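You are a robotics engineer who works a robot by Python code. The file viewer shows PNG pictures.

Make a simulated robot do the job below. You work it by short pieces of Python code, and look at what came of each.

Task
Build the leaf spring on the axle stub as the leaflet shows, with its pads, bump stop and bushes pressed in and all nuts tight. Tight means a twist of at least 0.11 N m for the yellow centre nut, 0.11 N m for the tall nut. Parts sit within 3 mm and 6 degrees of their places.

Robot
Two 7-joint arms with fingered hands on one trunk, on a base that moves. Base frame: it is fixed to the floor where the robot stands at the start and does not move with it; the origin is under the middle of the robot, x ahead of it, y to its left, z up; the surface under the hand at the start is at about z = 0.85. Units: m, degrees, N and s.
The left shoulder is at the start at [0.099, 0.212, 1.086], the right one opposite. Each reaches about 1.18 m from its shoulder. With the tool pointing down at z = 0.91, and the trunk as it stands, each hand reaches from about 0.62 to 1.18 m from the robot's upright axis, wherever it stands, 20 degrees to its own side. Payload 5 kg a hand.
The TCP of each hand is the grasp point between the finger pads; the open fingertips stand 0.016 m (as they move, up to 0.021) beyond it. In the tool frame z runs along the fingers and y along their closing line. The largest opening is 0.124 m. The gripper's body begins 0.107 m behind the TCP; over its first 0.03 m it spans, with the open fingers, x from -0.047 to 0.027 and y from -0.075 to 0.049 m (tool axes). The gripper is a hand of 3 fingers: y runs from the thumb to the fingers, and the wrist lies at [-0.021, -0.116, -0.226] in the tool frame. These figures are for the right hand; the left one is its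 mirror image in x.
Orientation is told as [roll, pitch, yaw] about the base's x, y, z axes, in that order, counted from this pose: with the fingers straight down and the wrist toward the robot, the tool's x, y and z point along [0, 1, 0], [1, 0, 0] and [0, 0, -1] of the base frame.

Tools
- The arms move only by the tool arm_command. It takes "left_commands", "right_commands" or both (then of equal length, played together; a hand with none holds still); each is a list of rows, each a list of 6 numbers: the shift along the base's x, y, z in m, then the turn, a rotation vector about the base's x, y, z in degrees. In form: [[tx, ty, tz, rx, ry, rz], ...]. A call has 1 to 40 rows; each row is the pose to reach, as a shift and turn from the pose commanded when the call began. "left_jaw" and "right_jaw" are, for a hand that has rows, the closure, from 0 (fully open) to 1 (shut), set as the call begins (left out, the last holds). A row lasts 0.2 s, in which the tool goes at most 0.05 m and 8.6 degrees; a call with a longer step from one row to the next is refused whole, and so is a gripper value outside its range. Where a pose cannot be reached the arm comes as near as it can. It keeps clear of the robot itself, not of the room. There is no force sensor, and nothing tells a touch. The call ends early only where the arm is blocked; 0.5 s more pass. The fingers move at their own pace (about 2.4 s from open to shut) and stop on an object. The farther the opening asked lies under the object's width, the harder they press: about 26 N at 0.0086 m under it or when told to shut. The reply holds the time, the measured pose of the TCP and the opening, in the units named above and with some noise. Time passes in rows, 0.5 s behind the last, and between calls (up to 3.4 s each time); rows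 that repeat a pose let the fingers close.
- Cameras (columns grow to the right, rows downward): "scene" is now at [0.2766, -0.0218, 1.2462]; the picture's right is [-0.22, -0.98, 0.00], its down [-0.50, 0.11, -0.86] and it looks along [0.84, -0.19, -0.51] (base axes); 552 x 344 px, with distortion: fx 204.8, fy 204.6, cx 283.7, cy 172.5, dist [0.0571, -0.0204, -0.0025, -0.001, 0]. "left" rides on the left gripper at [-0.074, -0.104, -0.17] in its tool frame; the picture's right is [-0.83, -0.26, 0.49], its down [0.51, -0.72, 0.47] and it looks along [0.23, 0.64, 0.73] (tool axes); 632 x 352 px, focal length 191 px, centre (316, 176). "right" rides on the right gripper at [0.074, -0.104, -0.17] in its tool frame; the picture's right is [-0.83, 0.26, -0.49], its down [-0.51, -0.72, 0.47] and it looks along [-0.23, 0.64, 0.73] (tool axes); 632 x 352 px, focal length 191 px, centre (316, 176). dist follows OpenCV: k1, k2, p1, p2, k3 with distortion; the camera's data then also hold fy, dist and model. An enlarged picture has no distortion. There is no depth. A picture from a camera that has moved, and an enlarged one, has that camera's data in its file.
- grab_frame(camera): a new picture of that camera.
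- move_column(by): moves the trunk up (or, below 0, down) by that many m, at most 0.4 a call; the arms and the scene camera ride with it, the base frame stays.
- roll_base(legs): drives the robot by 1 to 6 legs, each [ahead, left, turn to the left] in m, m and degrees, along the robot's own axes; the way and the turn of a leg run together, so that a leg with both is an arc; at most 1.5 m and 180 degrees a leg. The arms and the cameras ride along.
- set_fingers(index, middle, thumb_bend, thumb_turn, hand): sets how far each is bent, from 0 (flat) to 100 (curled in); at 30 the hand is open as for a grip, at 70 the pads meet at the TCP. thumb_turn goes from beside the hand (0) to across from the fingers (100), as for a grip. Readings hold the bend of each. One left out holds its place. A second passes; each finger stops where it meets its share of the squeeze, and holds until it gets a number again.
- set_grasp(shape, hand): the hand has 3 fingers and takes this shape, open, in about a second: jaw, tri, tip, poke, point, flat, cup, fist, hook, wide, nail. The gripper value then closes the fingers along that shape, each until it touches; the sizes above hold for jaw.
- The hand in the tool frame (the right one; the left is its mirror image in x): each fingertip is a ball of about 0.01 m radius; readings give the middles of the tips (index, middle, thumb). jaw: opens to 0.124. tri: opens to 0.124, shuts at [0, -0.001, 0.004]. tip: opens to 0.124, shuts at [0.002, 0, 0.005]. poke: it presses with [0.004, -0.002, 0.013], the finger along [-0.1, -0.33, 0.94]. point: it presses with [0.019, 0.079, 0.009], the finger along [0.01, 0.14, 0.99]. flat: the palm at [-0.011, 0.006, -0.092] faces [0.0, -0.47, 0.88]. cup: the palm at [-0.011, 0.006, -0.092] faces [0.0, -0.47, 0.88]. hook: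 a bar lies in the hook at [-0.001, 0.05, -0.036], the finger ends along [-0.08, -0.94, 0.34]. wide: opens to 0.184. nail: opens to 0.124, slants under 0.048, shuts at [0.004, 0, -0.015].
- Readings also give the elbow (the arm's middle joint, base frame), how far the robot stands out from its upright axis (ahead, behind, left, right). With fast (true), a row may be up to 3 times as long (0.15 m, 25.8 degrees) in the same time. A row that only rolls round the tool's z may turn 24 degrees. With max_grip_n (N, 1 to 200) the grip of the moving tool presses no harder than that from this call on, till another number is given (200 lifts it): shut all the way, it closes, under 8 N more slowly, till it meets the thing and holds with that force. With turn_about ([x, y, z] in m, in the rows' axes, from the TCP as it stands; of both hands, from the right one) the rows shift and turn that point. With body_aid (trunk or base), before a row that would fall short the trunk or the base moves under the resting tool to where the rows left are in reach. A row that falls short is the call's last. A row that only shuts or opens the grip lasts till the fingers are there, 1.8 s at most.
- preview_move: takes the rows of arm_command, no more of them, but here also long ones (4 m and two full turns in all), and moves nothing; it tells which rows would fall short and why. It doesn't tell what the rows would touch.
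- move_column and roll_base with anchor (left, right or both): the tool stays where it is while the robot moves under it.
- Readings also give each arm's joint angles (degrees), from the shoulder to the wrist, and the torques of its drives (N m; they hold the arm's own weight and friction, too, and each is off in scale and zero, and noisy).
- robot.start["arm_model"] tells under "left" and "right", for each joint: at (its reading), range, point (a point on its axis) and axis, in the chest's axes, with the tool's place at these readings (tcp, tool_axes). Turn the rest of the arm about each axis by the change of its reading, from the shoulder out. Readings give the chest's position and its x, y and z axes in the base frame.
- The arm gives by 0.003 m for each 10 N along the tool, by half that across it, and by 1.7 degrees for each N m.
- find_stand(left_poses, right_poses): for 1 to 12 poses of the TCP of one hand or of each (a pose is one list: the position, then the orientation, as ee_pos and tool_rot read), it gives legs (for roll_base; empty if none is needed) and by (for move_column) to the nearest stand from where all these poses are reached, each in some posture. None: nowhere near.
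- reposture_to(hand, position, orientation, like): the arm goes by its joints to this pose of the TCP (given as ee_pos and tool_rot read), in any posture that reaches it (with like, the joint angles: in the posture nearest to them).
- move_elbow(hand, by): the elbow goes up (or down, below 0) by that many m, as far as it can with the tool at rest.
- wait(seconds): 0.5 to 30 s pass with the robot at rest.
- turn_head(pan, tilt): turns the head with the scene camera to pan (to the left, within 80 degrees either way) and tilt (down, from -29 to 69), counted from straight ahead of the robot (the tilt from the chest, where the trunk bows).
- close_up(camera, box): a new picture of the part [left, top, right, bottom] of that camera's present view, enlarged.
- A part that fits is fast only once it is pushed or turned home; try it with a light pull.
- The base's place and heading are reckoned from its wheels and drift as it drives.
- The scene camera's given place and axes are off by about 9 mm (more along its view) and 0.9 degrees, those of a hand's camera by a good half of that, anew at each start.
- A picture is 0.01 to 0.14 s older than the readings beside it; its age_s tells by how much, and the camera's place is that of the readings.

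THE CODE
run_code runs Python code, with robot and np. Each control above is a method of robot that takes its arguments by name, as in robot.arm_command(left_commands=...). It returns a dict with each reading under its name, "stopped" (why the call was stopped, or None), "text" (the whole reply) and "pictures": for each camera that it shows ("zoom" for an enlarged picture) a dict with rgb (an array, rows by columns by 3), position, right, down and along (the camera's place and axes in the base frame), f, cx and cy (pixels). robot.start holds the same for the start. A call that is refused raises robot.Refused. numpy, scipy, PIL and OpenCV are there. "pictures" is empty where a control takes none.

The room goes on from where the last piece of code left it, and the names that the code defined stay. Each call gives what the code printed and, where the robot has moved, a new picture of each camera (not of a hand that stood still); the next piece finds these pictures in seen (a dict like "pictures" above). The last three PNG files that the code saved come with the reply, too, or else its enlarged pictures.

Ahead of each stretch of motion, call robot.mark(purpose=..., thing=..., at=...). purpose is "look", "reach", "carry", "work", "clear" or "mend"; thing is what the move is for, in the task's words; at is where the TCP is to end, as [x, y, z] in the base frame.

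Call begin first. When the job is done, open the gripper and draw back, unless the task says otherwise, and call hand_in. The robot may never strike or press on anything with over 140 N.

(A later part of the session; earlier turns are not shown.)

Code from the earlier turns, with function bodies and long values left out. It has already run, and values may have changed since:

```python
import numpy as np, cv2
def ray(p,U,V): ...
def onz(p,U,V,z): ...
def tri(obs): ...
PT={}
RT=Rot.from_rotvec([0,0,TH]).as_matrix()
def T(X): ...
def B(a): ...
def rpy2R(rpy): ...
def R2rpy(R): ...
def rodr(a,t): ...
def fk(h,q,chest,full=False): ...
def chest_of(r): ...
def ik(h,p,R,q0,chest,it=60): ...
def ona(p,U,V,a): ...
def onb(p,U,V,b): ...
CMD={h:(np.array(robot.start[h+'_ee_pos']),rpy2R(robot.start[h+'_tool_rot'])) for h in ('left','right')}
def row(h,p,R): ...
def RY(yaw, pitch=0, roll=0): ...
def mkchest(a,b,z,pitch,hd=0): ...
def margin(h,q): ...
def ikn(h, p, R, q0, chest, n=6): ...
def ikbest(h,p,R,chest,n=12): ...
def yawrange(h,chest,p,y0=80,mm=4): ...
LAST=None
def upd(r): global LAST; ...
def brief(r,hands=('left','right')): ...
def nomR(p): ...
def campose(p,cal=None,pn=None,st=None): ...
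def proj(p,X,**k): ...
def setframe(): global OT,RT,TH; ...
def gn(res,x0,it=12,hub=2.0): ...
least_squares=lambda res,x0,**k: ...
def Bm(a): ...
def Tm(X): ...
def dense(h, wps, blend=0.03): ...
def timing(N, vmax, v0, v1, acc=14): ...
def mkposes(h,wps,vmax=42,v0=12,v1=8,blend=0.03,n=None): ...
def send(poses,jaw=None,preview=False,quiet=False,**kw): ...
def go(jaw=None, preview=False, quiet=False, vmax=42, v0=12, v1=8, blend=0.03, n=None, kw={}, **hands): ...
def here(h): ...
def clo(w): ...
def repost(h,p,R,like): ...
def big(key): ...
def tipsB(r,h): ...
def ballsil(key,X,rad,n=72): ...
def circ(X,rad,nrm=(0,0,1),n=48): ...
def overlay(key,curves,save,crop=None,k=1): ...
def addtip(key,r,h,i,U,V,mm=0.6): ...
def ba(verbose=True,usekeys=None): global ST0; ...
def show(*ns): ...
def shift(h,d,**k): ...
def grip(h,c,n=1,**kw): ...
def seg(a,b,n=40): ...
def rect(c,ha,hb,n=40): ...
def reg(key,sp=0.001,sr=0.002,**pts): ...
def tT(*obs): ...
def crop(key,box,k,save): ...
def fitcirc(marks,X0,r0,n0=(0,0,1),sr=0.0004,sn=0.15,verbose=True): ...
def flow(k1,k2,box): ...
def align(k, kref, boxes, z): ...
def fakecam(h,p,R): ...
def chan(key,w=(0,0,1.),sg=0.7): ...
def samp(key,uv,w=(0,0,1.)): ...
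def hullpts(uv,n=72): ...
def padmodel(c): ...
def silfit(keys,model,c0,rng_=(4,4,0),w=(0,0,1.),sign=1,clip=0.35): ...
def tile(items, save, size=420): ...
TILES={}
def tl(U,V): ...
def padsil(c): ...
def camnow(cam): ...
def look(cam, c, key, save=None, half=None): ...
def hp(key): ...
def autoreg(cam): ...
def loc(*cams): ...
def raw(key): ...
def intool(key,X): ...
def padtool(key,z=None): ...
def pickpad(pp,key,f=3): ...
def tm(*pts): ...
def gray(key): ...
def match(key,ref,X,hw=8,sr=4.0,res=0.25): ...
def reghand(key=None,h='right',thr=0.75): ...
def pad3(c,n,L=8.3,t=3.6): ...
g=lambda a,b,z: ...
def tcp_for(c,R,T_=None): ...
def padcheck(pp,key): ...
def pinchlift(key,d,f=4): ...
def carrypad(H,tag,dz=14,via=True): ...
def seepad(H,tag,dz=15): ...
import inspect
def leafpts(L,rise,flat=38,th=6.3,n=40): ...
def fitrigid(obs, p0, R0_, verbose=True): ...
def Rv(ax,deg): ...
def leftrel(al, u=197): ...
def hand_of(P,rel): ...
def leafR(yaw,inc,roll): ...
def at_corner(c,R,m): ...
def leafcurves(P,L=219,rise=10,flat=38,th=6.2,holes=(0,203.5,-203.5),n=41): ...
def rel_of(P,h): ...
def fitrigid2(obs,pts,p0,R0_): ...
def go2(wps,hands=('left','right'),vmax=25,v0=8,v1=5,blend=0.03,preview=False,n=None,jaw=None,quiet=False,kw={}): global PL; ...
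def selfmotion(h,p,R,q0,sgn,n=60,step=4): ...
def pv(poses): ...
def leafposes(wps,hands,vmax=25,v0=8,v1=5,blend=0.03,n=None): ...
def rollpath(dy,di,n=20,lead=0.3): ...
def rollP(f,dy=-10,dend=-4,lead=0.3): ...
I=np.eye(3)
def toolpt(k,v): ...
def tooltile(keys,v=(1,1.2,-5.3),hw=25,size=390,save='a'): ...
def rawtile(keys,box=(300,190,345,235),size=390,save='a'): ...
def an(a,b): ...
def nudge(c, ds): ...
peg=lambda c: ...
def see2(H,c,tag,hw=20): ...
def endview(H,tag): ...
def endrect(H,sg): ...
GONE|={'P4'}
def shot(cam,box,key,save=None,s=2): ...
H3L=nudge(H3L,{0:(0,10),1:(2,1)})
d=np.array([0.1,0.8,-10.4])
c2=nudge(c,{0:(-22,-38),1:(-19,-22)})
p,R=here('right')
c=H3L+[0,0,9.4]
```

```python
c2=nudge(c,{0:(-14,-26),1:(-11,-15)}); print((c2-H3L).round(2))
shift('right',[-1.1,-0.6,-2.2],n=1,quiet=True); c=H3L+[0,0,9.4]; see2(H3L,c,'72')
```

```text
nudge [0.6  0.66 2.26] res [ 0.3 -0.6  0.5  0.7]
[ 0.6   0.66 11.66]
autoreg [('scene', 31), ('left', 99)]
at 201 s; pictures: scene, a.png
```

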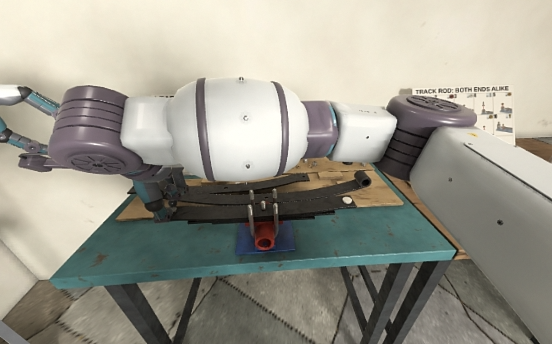

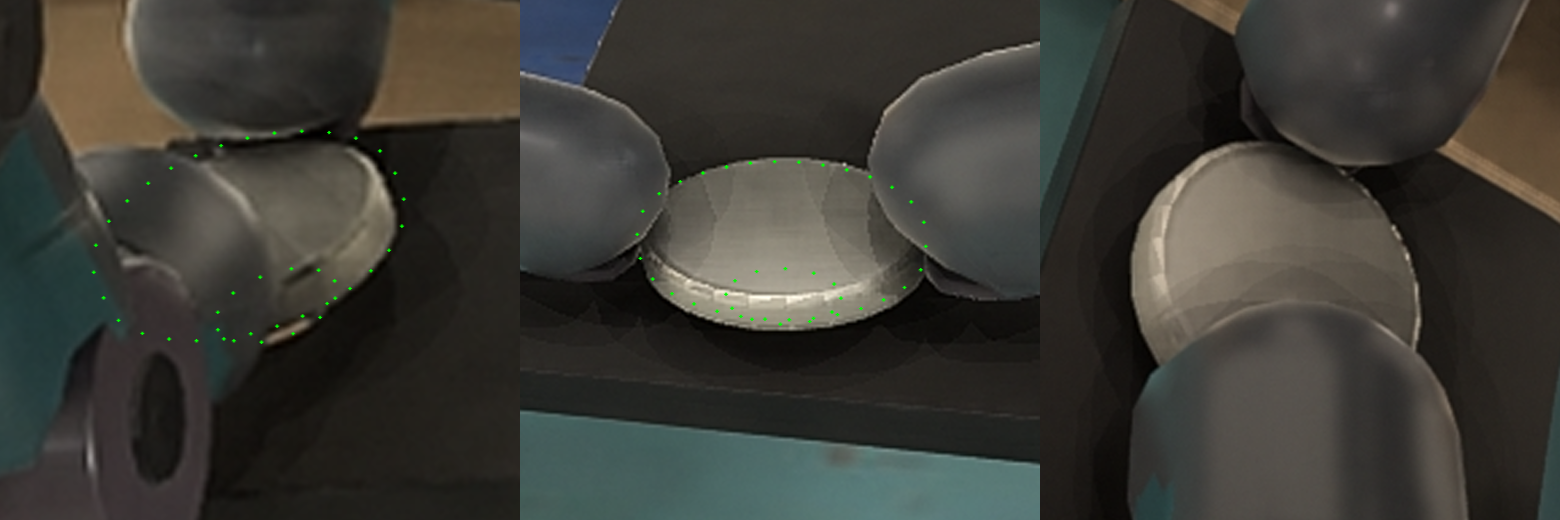

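```python
shift('right',[0,0,-5.6],n=3,quiet=True); brief(LAST,['right']); c=H3L+[0,0,4]; see2(H3L,c,'73')
```

```text
clock 201.7 stopped None
right T [ -4.4 201.6 936.8] rpy [0.  0.  0.2] w 0.0122 nail bend [74.0, 98.0, 50.0, 100.0] 
   tips [[0.0066, 0.0147, -0.014], [-0.0128, -0.0038, -0.0659], [0.0026, -0.0201, -0.0158]] 
   q [130.3, 7.1, -84.8, 107.4, 58.8, -99.3, 95.5] tau [35.48, -0.06, 15.41, -1.2, -0.99, -0.39, 0.21] elbow [-0.077 -0.258  1.124]
autoreg [('scene', 32), ('left', 98)]
at 202 s; pictures: scene, right, a.png
```

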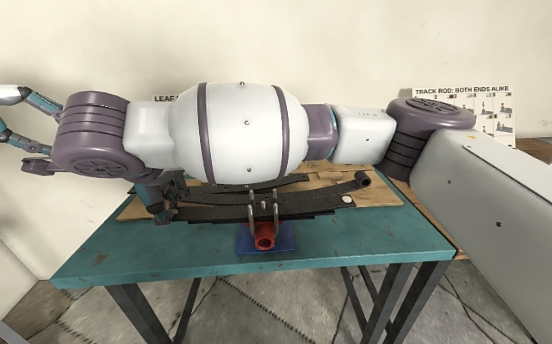

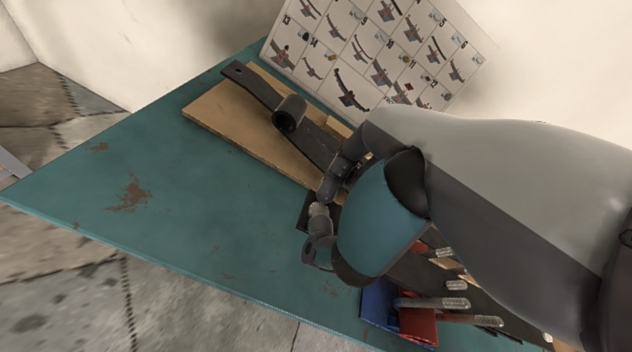

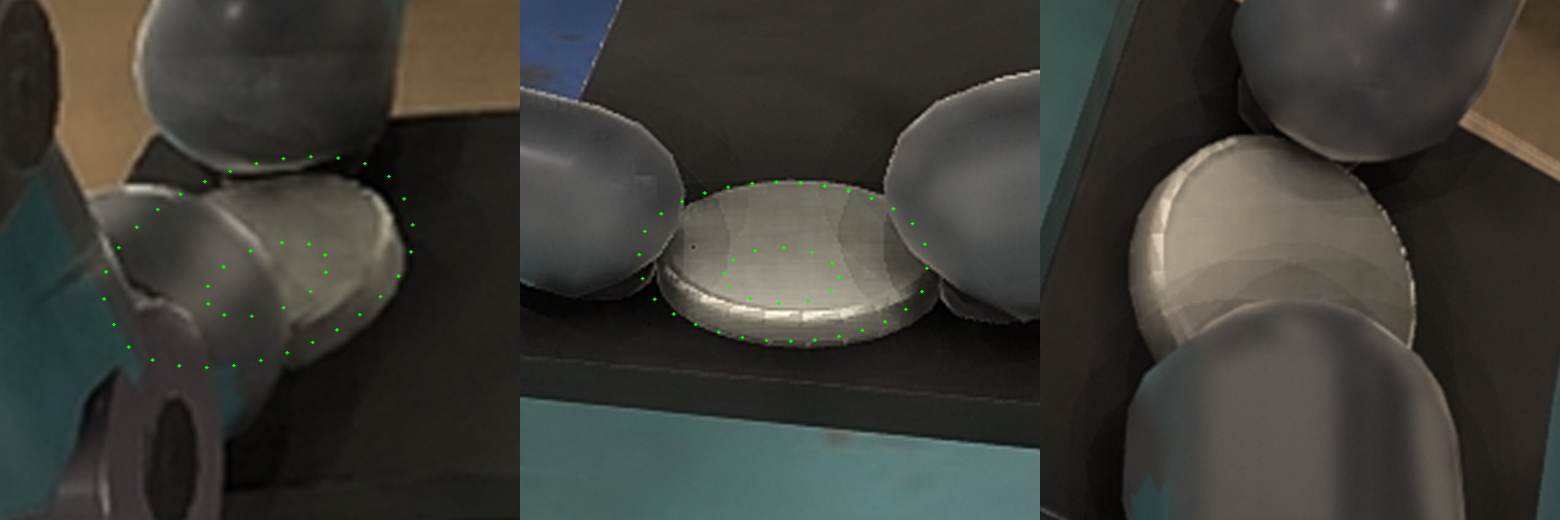

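```python
endview(H3L,'74a')
shift('right',[1.0,0,-4.5],n=3,quiet=True); brief(LAST,['right']); endview(H3L,'74b')
shift('right',[1.5,0,8.5],n=4,quiet=True); brief(LAST,['right']); endview(H3L,'74c')
tile([('l74'+k,H3L,30,[endrect(H3L,1),padsil(H3L+[0,0,4])]) for k in 'abc'],'a',size=520)
```

```text
autoreg [('left', 99)]
clock 202.8 stopped None
right T [ -3.9 202.  933.7] rpy [0.1 0.  0.2] w 0.0132 nail bend [74.0, 98.0, 50.0, 100.0] 
   tips [[0.0066, 0.0147, -0.014], [-0.0128, -0.0038, -0.0659], [0.0031, -0.0208, -0.0161]] 
   q [130.7, 7.1, -85.4, 107.4, 59.0, -98.7, 95.8] tau [33.35, 0.89, 14.18, -2.36, -0.69, -0.13, 0.08] elbow [-0.077 -0.26   1.128]
autoreg [('left', 95)]
clock 203.9 stopped None
right T [ -1.1 201.7 938.9] rpy [-0.1  0.1  0.2] w 0.0116 nail bend [74.0, 98.0, 50.0, 100.0] 
   tips [[0.0066, 0.0147, -0.014], [-0.0128, -0.0038, -0.0659], [0.0031, -0.0208, -0.0161]] 
   q [131.0, 7.2, -84.9, 107.2, 59.4, -99.0, 95.2] tau [38.47, 2.65, 18.31, -2.26, -1.53, -0.38, 0.23] elbow [-0.079 -0.257  1.129]
autoreg [('left', 104)]
at 204 s; pictures: scene, a.png
```

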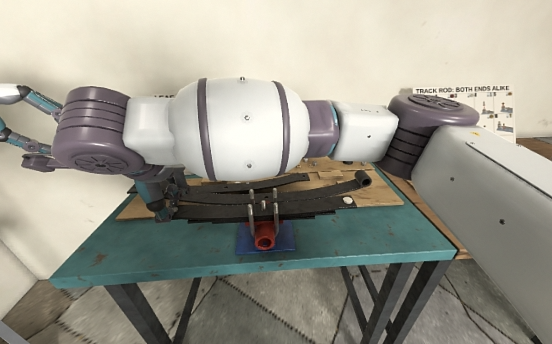

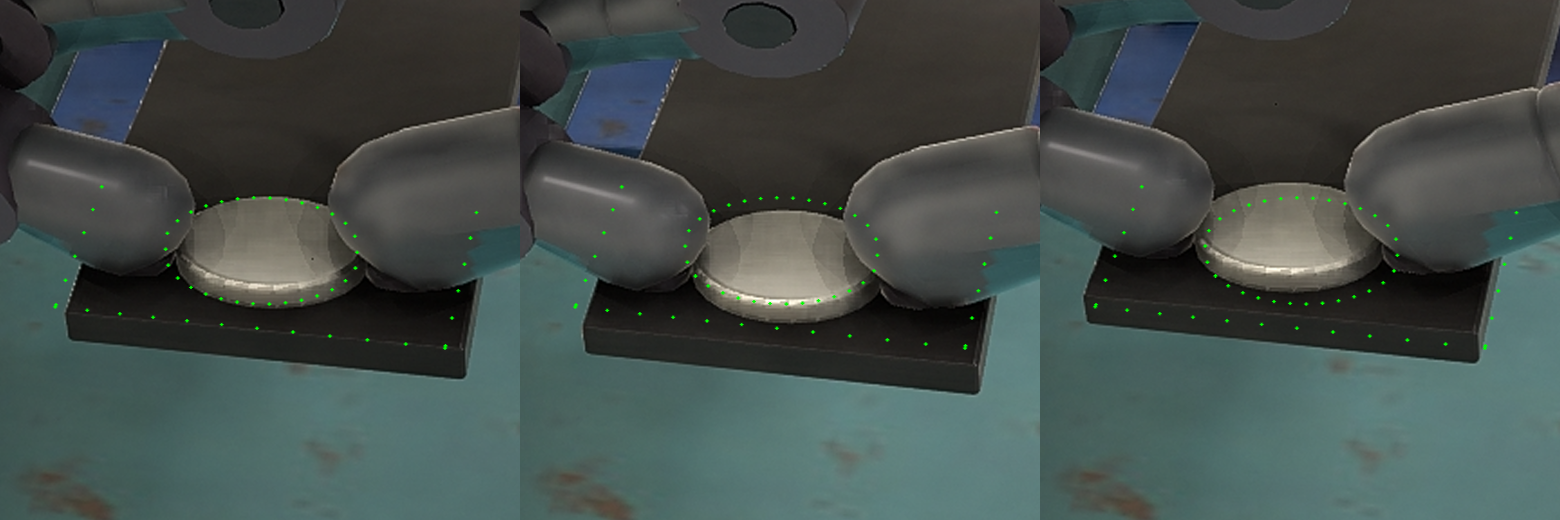

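```python
GONE|={'P5'}
robot.mark(purpose='clear',thing='pad',at=list(Bm([30,150,1000])))
shift('right',[0.8,0,-2.6],n=2,quiet=True)
grip('right',clo(30),n=2,quiet=True,max_grip_n=200)
p,R=here('right'); R=RY(0)
gR=np.array([176.0,126.1-238,902.0]); gL=np.array([176.0,126.1+238,902.0])
robot.mark(purpose='reach',thing='fourth leaf',at=list(Bm(gR)))
r=go(right=[(p+[0,0,40],R),([60,110,1015],R)],vmax=40,v0=8,v1=20,blend=0.02,quiet=True)
r=upd(robot.set_grasp(shape='jaw',hand='right'))
Wd=dict(right=[(gR+[-15,25,85],R),(gR+[0,0,28],R)],left=[(gL+[-15,15,90],R),(gL+[0,0,28],R)])
t=pv({h:mkposes(h,[(Bm(p),R) for p,R in w],n=12) for h,w in Wd.items()}); print(t)
if 'every' in t:
    r=go(**Wd,jaw={'right':clo(54),'left':clo(54)},vmax=36,v0=10,v1=5)
    loc('scene')
    look('scene',[176,126,900],'s75','a',half=62); look('left',gL,'l75','b',half=50); look('right',gR,'r75','c',half=50)
```

```text
every row is in reach
clock 212.1 stopped None
right T [ 175.8 -111.3  930.4] rpy [0.  0.1 0.2] w 0.0546 jaw bend [53.0, 52.0, 52.0, 100.0] 
   tips [[0.0087, 0.0359, 0.0047], [-0.0159, 0.0373, 0.0048], [0.0001, -0.0367, 0.0031]] 
   q [126.1, 39.2, -82.0, 103.6, 58.9, -81.1, 64.0] tau [38.86, -0.17, 17.45, -0.17, -1.12, 0.67, 0.16] elbow [-0.165 -0.511  1.093]
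left T [174.6 361.4 931.6] rpy [0.1 0.1 0.3] w 0.0538 jaw bend [53.0, 53.0, 53.0, 100.0] 
   tips [[-0.0072, 0.0373, 0.0042], [0.016, 0.0376, 0.0046], [0.0008, -0.0386, 0.0025]] 
   q [-26.2, 116.5, 62.2, 100.9, 76.8, -56.2, 43.3] tau [32.79, 10.84, 15.7, -2.01, -0.43, 1.15, 0.13] elbow [-0.325  0.607  1.185]
autoreg [('scene', 80)]
at 212 s; pictures: scene, right, left, a.png, b.png, c.png
```

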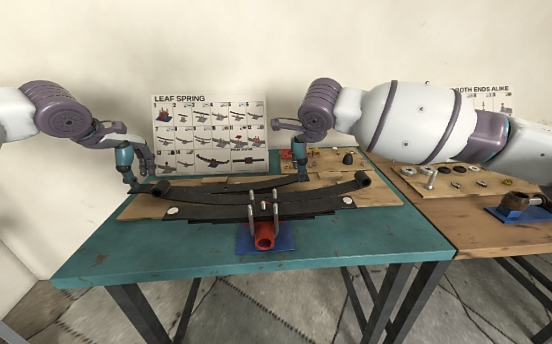

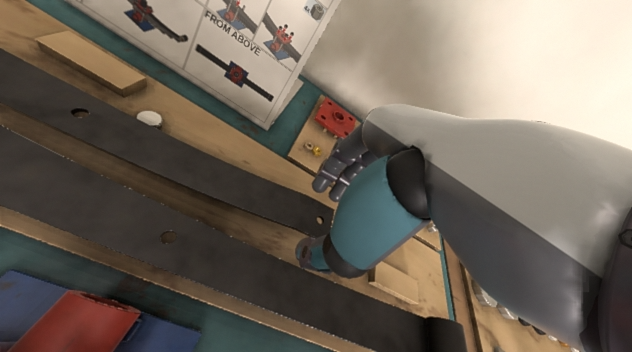

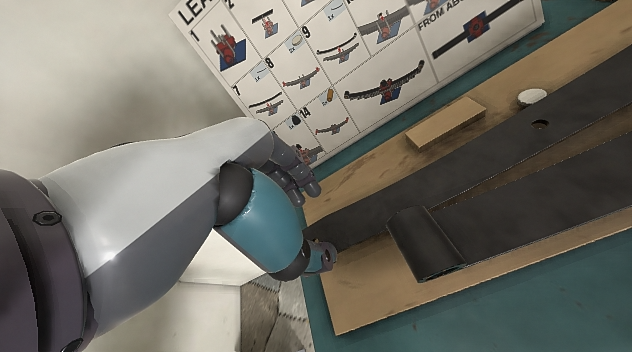

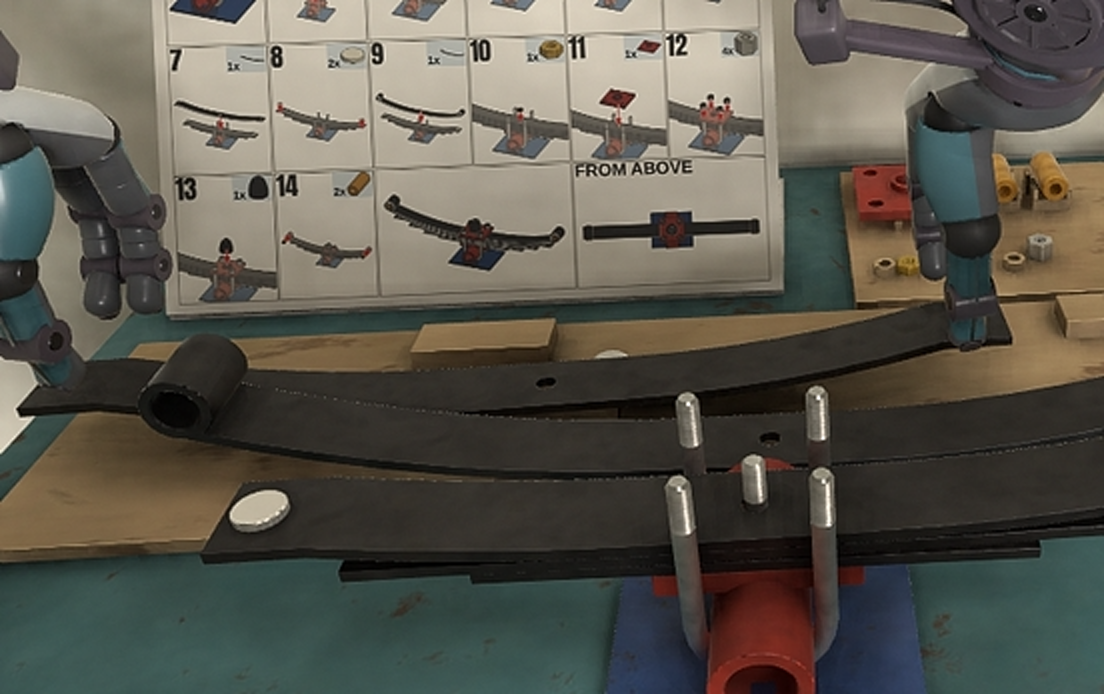

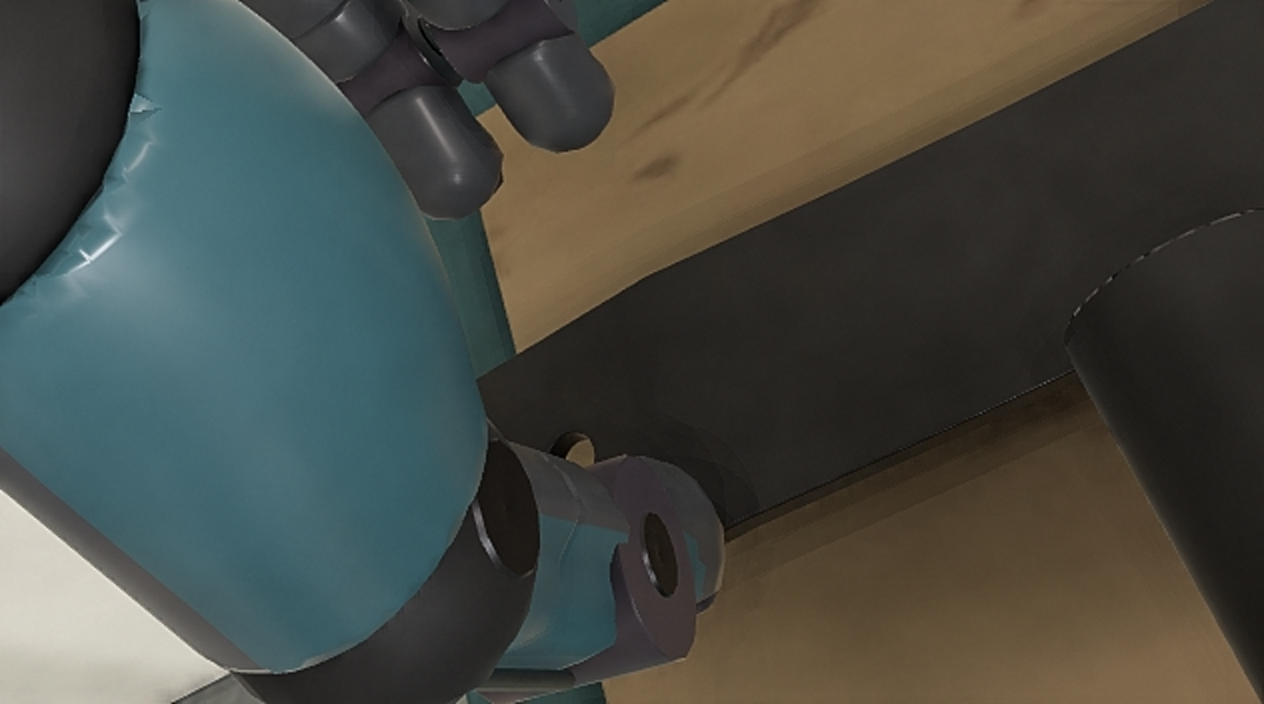

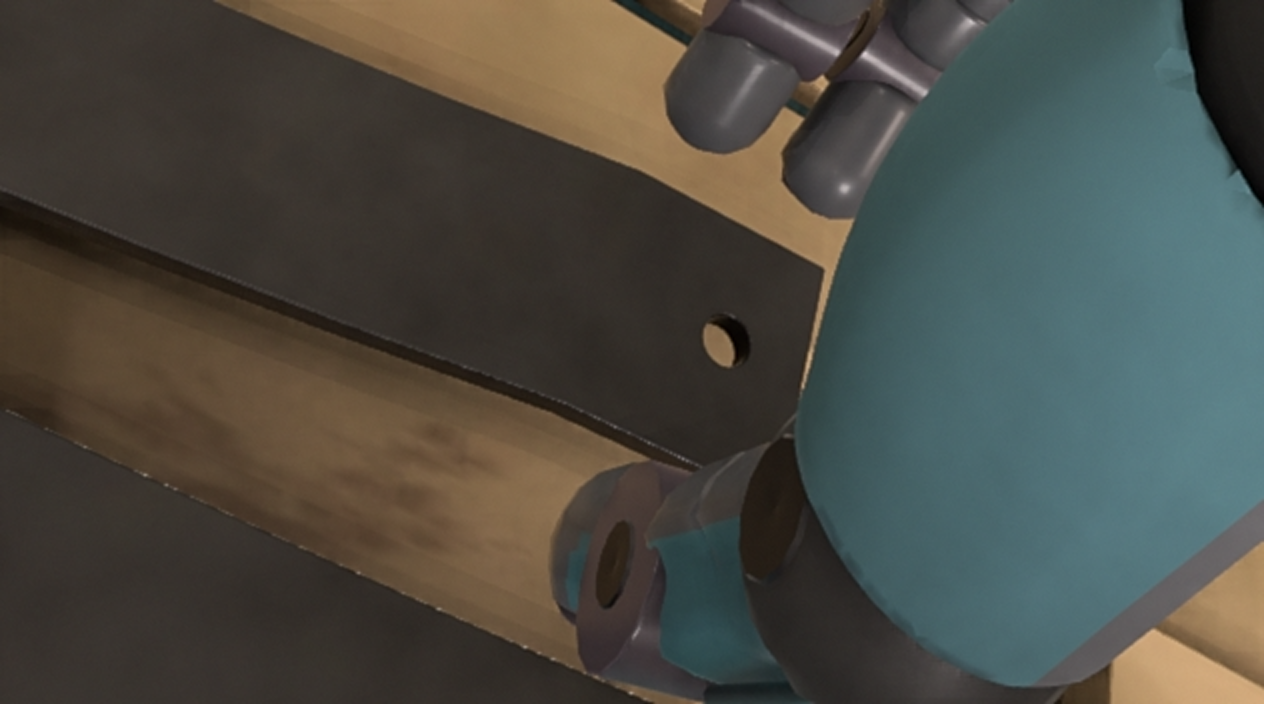

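```python
look('right',[195,110,870],'r75b',half=34); look('left',[195,110,870],'l75b',half=34); look('scene',[195,110,870],'s75b')
tile([(k,[176,126,877],20,[]) for k in ('s75b','l75b','r75b')],'a',size=420); T1=dict(TILES)
tile([(k,[211,95,865],22,[]) for k in ('s75b','l75b','r75b')],'b',size=420)
print('R hole',Tm(onz('r75',726,341,0.9004)).round(1),'L hole',Tm(onz('l75',573,453,0.9004)).round(1))
print('R corner',Tm(onz('r75',825,269,0.9004)).round(1),'kink',Tm(onz('r75',640,170,0.9004)).round(1),Tm(onz('l75',652,274,0.9004)).round(1))
print('scene corners',Tm(onz('s75',19,410,0.9004)).round(1),Tm(onz('s75',1012,338,0.9004)).round(1))
```

```text
R hole [ 186.9 -127.8  900.4] L hole [166.3 380.2 900.4]
R corner [ 209.9 -142.8  900.4] kink [ 208.3 -102.7  900.4] [188.4 356.7 900.4]
scene corners [139.2 390.6 900.4] [ 163.4 -143.2  900.4]
at 212 s; pictures: a.png, b.png
```

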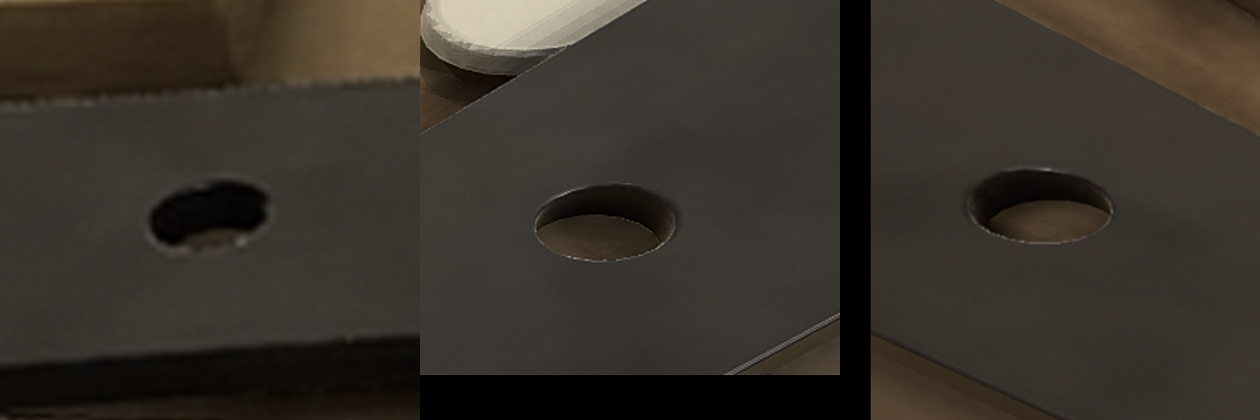

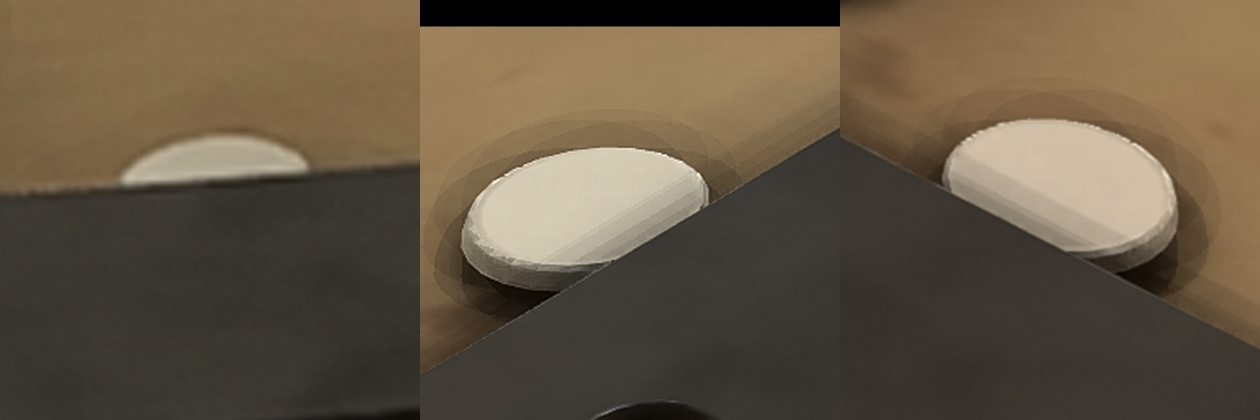

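```python
Pf1,e=tT(tl(216,165),tl(586,208),tl(1061,186)); print('fallen pad',Pf1,e)
TILES.update(T1)
cobs=[tl(210,215),tl(608,221),tl(1040,205)]; print(tT(*cobs))
look('scene',[160,380,900],'s75c'); look('scene',[186,-125,900],'s75d')
P4L=(np.array([176.5,126.2,877.3]),leafR(2.3,0,0))
cv=leafcurves(P4L,L=269,rise=23.1,th=5.3,holes=(0,254,-254),n=109)
tile([('s75c',[166,375,900],36,cv),('l75',[166,375,900],36,cv),('s75d',[186,-122,900],36,cv),('r75',[186,-122,900],36,cv)],'a',size=390)
```

```text
fallen pad [215.   96.  865.9] [2.18, 1.56, 0.78]
(array([176.5, 127.1, 876. ]), [0.85, 0.4, 0.62])
at 212 s; pictures: a.png
```

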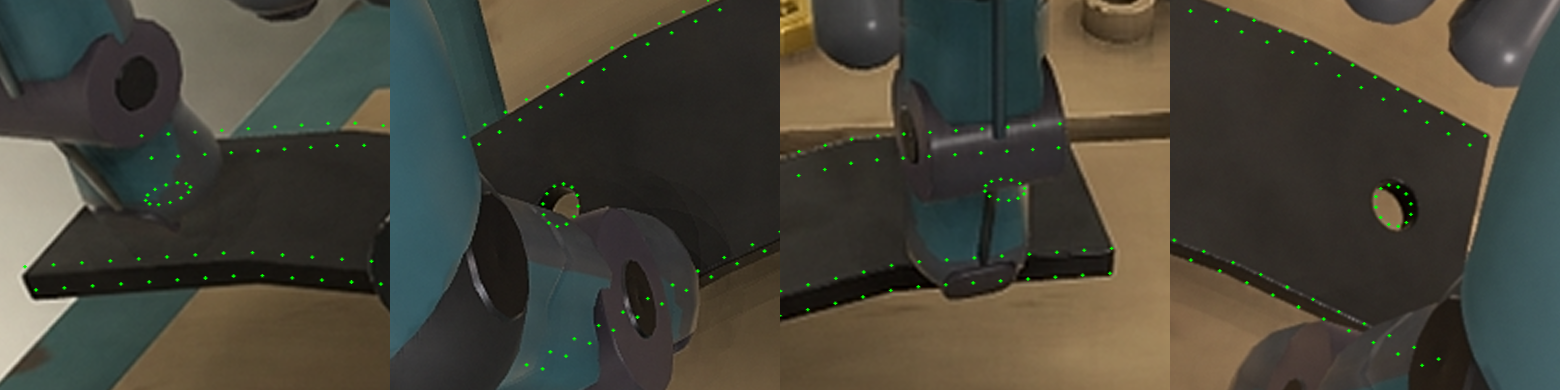

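```python
PL=(np.array([176.5,126.4,876.6]),leafR(2.3,-0.07,0))
relE={h:(np.array([1.0,s*238,23.1+1.5]),RT.T@RY(0)) for h,s in (('left',1),('right',-1))}
G={h:hand_of(PL,relE[h]) for h in relE}; print({h:G[h][0].round(1) for h in G})
r=go(**{h:[(G[h][0]+[0,0,18],G[h][1]),G[h]] for h in G},vmax=10,v0=8,v1=3,blend=0.005)
loc('scene')
look('scene',G['left'][0],'s76a'); look('scene',G['right'][0],'s76b'); look('left',G['left'][0],'l76'); look('right',G['right'][0],'r76')
cv=leafcurves(PL,L=269,rise=23.1,th=5.3,holes=(0,254,-254),n=109)
bl=lambda h:[ballsil(t,0.0105) for t in tipsB(LAST,h)]
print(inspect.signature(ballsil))
tile([('s76a',G['left'][0],40,cv+[np.array(tipsB(LAST,'left'))]),('l76',G['left'][0],36,cv),('s76b',G['right'][0],40,cv+[np.array(tipsB(LAST,'right'))]),('r76',G['right'][0],36,cv)],'a',size=390)
```

```text
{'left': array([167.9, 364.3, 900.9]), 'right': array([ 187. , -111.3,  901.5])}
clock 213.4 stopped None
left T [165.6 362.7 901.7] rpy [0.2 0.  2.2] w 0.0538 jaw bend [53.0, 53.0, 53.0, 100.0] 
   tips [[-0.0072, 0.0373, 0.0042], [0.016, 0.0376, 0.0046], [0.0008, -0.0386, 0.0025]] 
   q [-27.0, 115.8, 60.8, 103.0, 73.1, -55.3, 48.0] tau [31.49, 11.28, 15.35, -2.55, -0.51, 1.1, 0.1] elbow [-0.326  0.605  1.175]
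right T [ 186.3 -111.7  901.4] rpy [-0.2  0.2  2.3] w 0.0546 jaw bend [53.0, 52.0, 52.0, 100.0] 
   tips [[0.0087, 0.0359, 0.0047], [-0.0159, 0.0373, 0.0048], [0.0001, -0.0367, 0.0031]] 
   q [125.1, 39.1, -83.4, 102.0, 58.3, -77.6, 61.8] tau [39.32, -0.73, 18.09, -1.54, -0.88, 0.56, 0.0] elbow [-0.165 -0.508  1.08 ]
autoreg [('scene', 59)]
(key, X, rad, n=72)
at 213 s; pictures: scene, right, left, a.png
```

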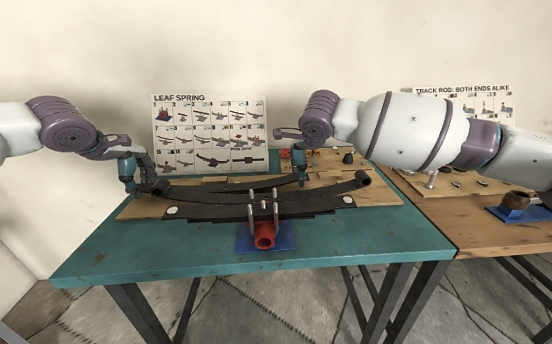

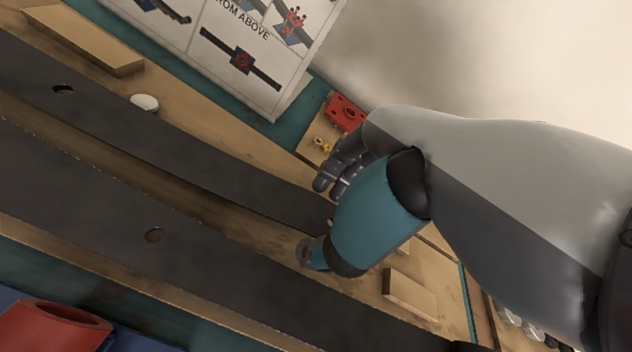

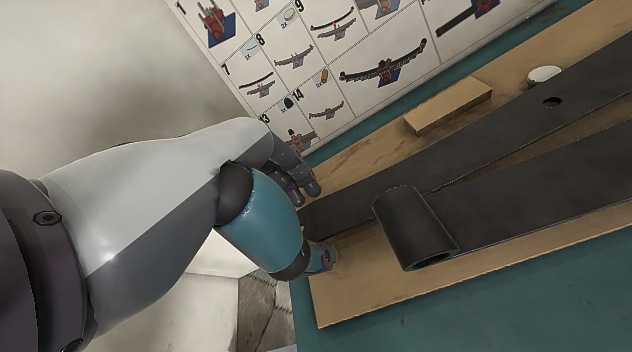

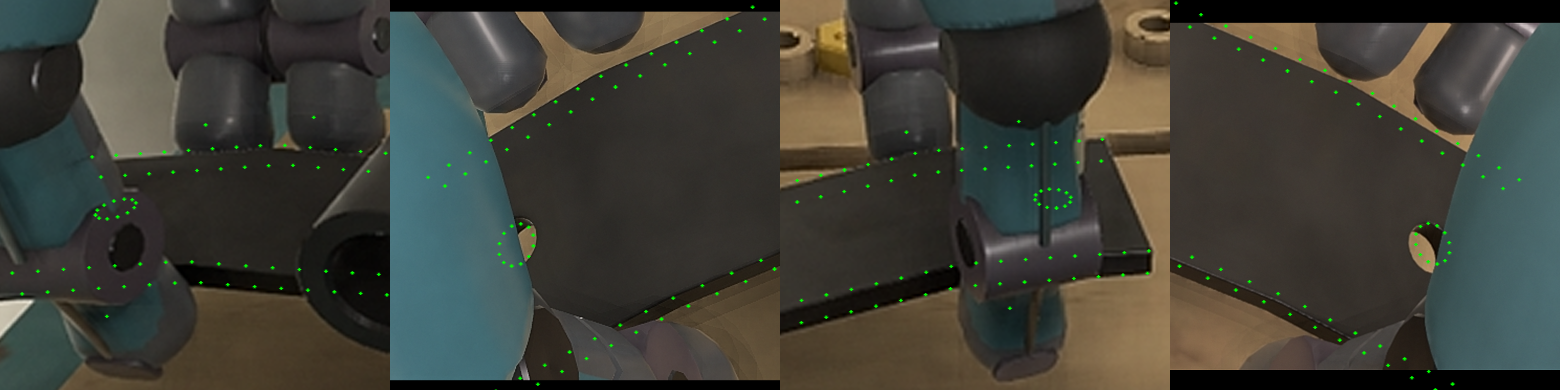

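```python
tt=reghand()
r=send({h:[CMD[h]]*3 for h in G},{'left':1.0,'right':1.0},max_grip_n=200)
REL={h:rel_of(PL,h) for h in G}
robot.mark(purpose='carry',thing='fourth leaf',at=list(Bm([0,-238,960])))
r=go2([(PL[0]+[0,0,22],PL[1])],vmax=9,v0=4,v1=8)
loc('scene')
gl,gr=here('left')[0],here('right')[0]
look('scene',gl,'s77a'); look('scene',gr,'s77b'); look('left',gl,'l77'); look('right',gr,'r77')
cv=leafcurves(PL,L=269,rise=23.1,th=5.3,holes=(0,254,-254),n=109)
tile([('s77a',gl,40,cv),('l77',gl,36,cv),('s77b',gr,40,cv),('r77',gr,36,cv)],'a',size=390)
```

```text
hand reg 5 pts, res 1.0 true TCP [ 185.7 -111.1  901.5] read [ 185.4 -111.2  901.1] cmd [ 187.  -111.3  901.5]
clock 215.1 stopped None
left T [165.8 363.  901.4] rpy [0.2 0.  2.2] w 0.0393 jaw bend [59.0, 59.0, 57.0, 100.0] 
   tips [[-0.0087, 0.0268, 0.0046], [0.015, 0.0269, 0.0049], [0.0, -0.0315, 0.0037]] 
   q [-27.0, 115.8, 60.8, 103.0, 73.1, -55.3, 48.0] tau [31.81, 11.39, 15.9, -1.78, -0.24, 1.03, 0.03] elbow [-0.326  0.605  1.175]
right T [ 186.6 -111.3  901.1] rpy [-0.2  0.1  2.3] w 0.0389 jaw bend [60.0, 59.0, 57.0, 100.0] 
   tips [[0.0086, 0.0258, 0.0052], [-0.0154, 0.0264, 0.0033], [-0.0007, -0.0325, 0.0022]] 
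   q [125.1, 39.1, -83.4, 102.1, 58.2, -77.5, 61.8] tau [40.38, -1.39, 18.15, -1.07, -0.53, 0.5, 0.09] elbow [-0.165 -0.508  1.08 ]
clock 216.4 stopped None
left T [169.5 363.  922.1] rpy [0.1 0.  2.1] w 0.0375 jaw bend [60.0, 59.0, 57.0, 100.0] 
   tips [[-0.0079, 0.0263, 0.0052], [0.0164, 0.0267, 0.0043], [0.0003, -0.033, 0.0024]] 
   q [-25.4, 116.0, 61.0, 102.6, 74.9, -56.6, 46.8] tau [35.36, 12.59, 18.01, -3.09, -0.8, 1.45, 0.27] elbow [-0.327  0.608  1.184]
right T [ 188.6 -112.   921.4] rpy [-0.1  0.3  2.4] w 0.0378 jaw bend [60.0, 59.0, 57.0, 100.0] 
   tips [[0.0086, 0.0258, 0.0052], [-0.0154, 0.0264, 0.0033], [-0.0007, -0.0325, 0.0022]] 
   q [126.1, 38.9, -82.3, 101.7, 59.5, -78.8, 60.9] tau [42.64, -0.79, 20.2, -0.54, -1.37, 0.99, 0.27] elbow [-0.164 -0.507  1.09 ]
autoreg [('scene', 53)]
at 216 s; pictures: scene, right, left, a.png
```

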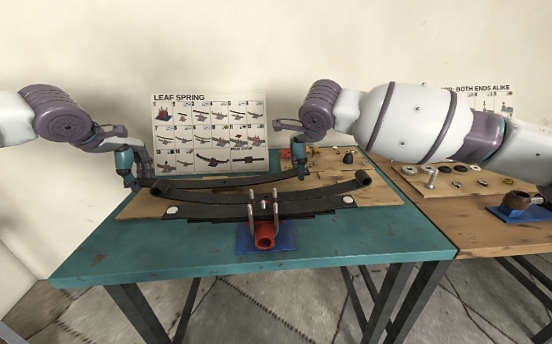

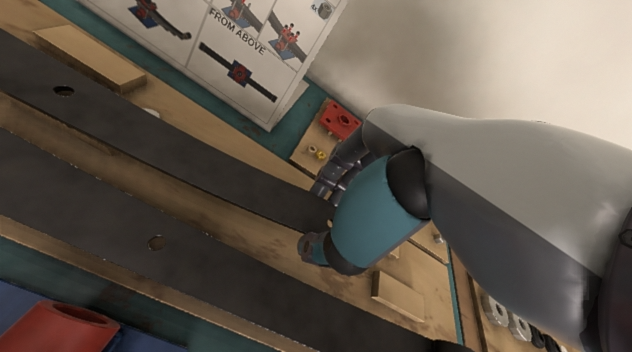

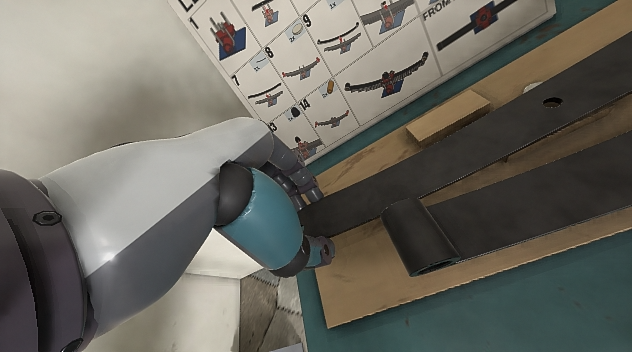

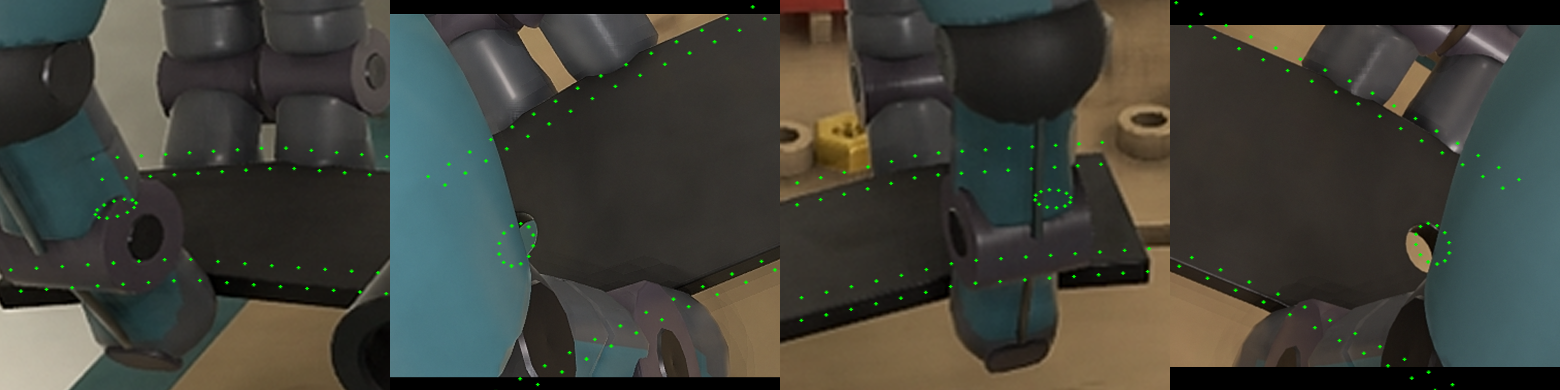

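```python
W=[(np.array([174,124,965.]),leafR(2.0,0,0)),(np.array([100,70,995.]),leafR(1,0,0)),(np.array([6,4,995.]),I),(np.array([0,0,980.]),I)]
t=pv(leafposes(W,('left','right'))); print(t)
if 'every' in t:
    r=go2(W,vmax=28,v0=8,v1=4)
    loc('scene')
    look('scene',[0,0,970],'s78'); look('left',[0,0,970],'l78',half=36); look('right',[0,0,970],'r78',half=36); look('scene',[0,0,980],'s78w','b',half=85)
    tile([(k,[0,0,970],48,[]) for k in ('s78','l78','r78')],'a',size=520)
```

```text
every row is in reach
clock 219.7 stopped None
left T [   0.6  236.5 1005.2] rpy [0.3 0.1 0.1] w 0.0373 jaw bend [60.0, 59.0, 57.0, 100.0] 
   tips [[-0.0079, 0.0263, 0.0052], [0.0164, 0.0267, 0.0043], [0.0003, -0.033, 0.0024]] 
   q [-15.3, 112.6, 66.8, 129.0, 76.2, -73.5, 64.1] tau [27.69, 14.12, 15.81, -4.11, -1.0, 1.31, 0.26] elbow [-0.367  0.621  1.211]
right T [   1.7 -236.9 1004. ] rpy [-0.1  0.3 -0.1] w 0.037 jaw bend [59.0, 59.0, 57.0, 100.0] 
   tips [[0.0086, 0.0258, 0.0052], [-0.0154, 0.0264, 0.0033], [-0.0007, -0.0328, 0.003]] 
   q [131.7, 62.3, -75.7, 128.7, 70.5, -88.0, 64.5] tau [30.06, -3.57, 18.48, -4.84, -1.18, 1.22, 0.18] elbow [-0.306 -0.642  1.121]
autoreg [('scene', 58)]
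at 220 s; pictures: scene, right, left, b.png, a.png
```

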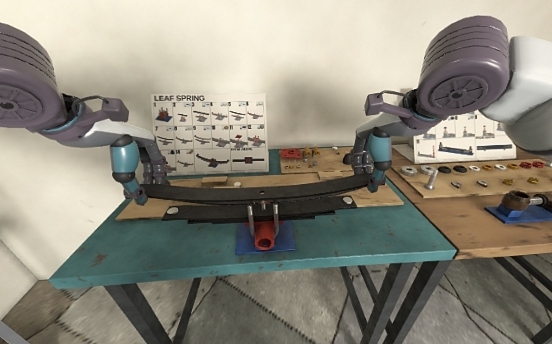

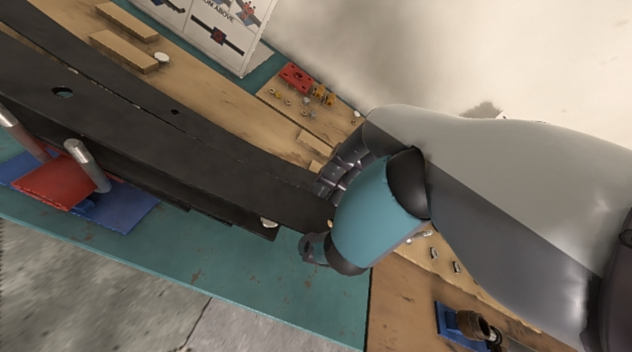

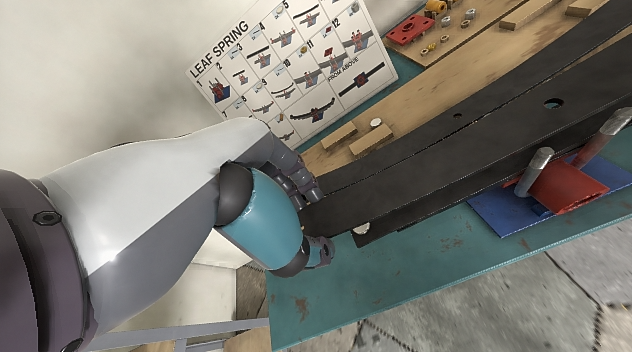

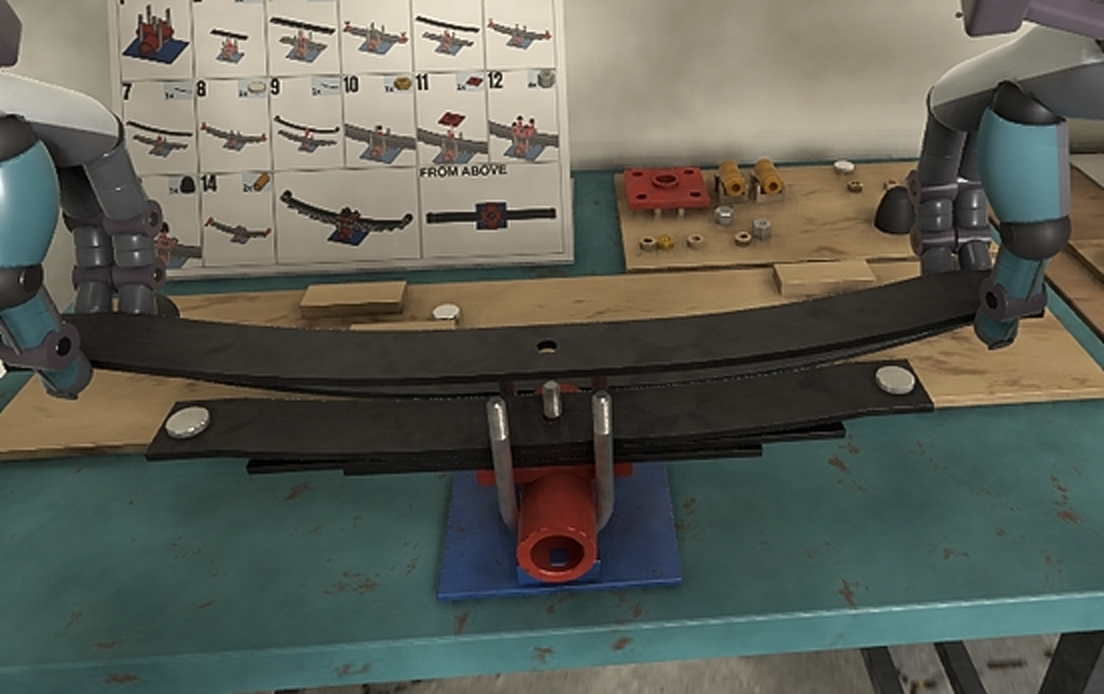

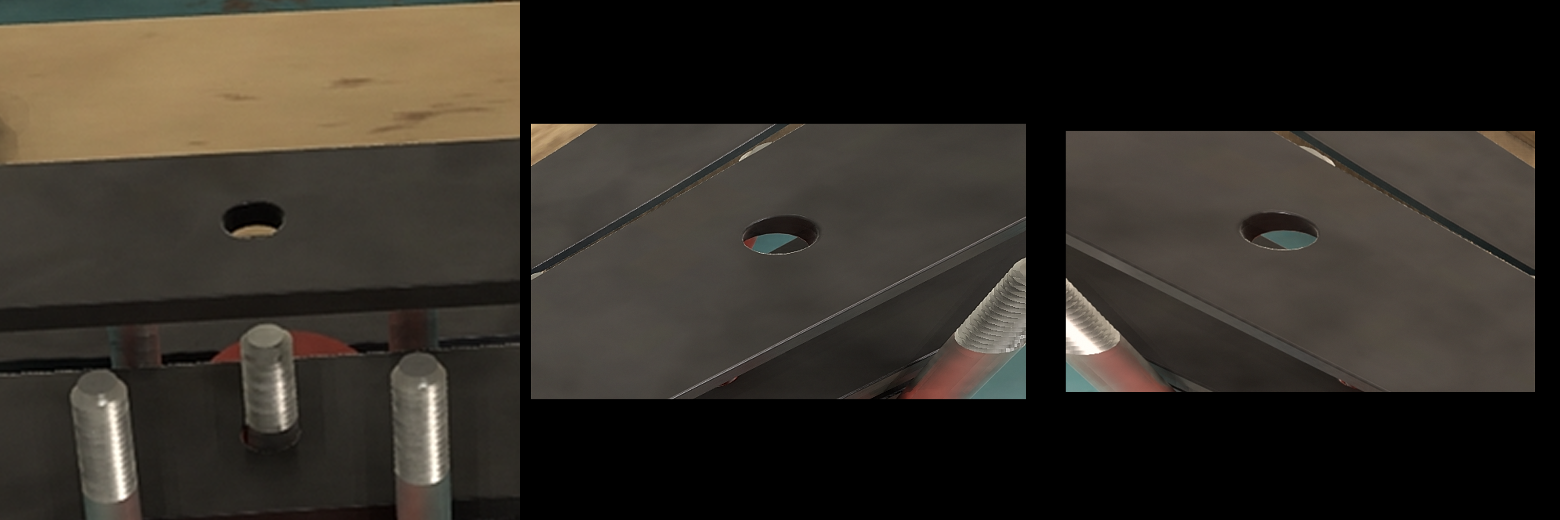

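```python
hob=[tl(253,220),tl(781,234),tl(1279,230)]
shot('left',[480,85,632,215],'l78b'); shot('right',[0,70,152,200],'r78b')
tile([('l78b',Tm(PT['UFL']),14,[PT['UFL']]),('l78b',Tm(PT['UFR']),14,[PT['UFR']]),('r78b',Tm(PT['UFR']),14,[PT['UFR']]),('r78b',Tm(PT['UFL']),14,[PT['UFL']])],'a',size=390)
print(tT(*hob))
```

```text
(array([  1. ,   1.1, 978.2]), [0.41, 0.6, 0.75])
at 220 s; pictures: a.png
```

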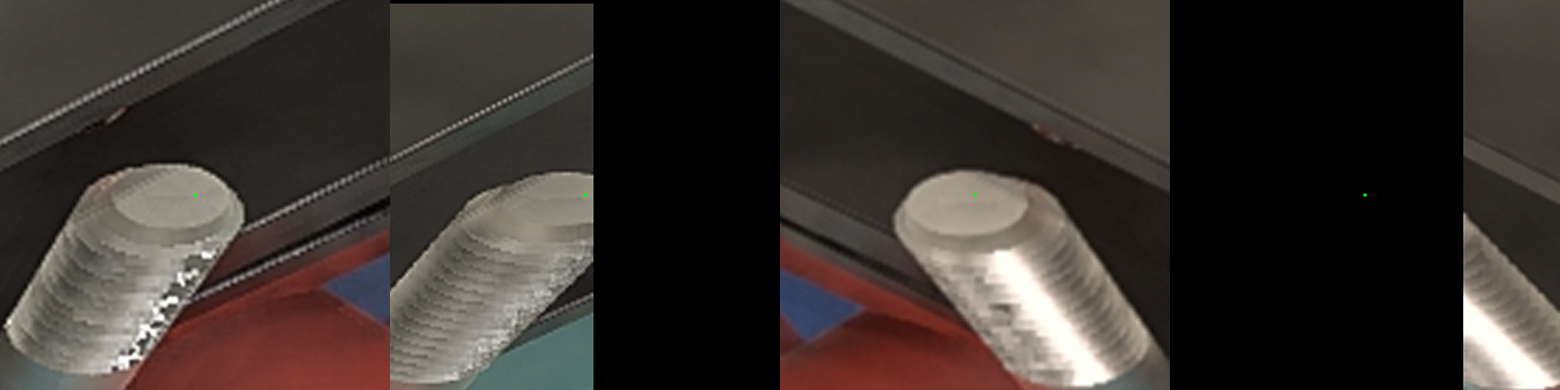

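```python
reg('l78b',UFL=tl(172,198)[1:]); reg('r78b',UFR=tl(967,202)[1:])
X,e=tT(*hob); print(X,e)
PL=(X,PL[1]); REL={h:rel_of(PL,h) for h in G}
r=go2([(np.array([0,0,974.]),I),(np.array([0,0,958.5]),I)],vmax=6,v0=3,v1=3,blend=0.002)
loc('scene')
look('scene',[0,0,960],'s79'); shot('left',[480,75,632,195],'l79'); shot('right',[0,60,152,180],'r79')
cv=[circ(Bm([0,0,958.5]),.0061,n=16),np.array([PT[k] for k in ('UFL','UFR','UBL','UBR')])]
tile([(k,[0,0,960],42,cv) for k in ('s79','l79','r79')],'a',size=520)
```

```text
reg l78b [-0.9 -0.5  0.3 -0.6  0.7 -0.5] res 0.1
reg r78b [ 0.6 -0.2  0.2 -0.1 -0.5 -0.3] res 0.1
[  0.6   0.7 978.8] [0.14, 0.1, 0.08]
clock 221.0 stopped None
left T [  0.3 235.8 982.2] rpy [0.2 0.2 0.1] w 0.0373 jaw bend [60.0, 59.0, 57.0, 100.0] 
   tips [[-0.0079, 0.0263, 0.0052], [0.0164, 0.0267, 0.0043], [0.0003, -0.033, 0.0024]] 
   q [-16.5, 112.4, 65.3, 129.8, 73.8, -72.0, 65.4] tau [28.37, 11.76, 16.15, -4.27, -1.32, 0.75, 0.09] elbow [-0.366  0.62   1.204]
right T [   1.1 -237.1  983. ] rpy [-0.1  0.3 -0.1] w 0.037 jaw bend [59.0, 59.0, 57.0, 100.0] 
   tips [[0.0086, 0.0258, 0.0052], [-0.0154, 0.0264, 0.0033], [0.0004, -0.0334, 0.003]] 
   q [129.7, 63.0, -76.3, 129.7, 68.5, -86.7, 65.1] tau [29.74, 0.8, 17.91, -3.24, -1.56, 0.62, 0.03] elbow [-0.315 -0.642  1.114]
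autoreg [('scene', 64)]
at 221 s; pictures: scene, right, left, a.png
```

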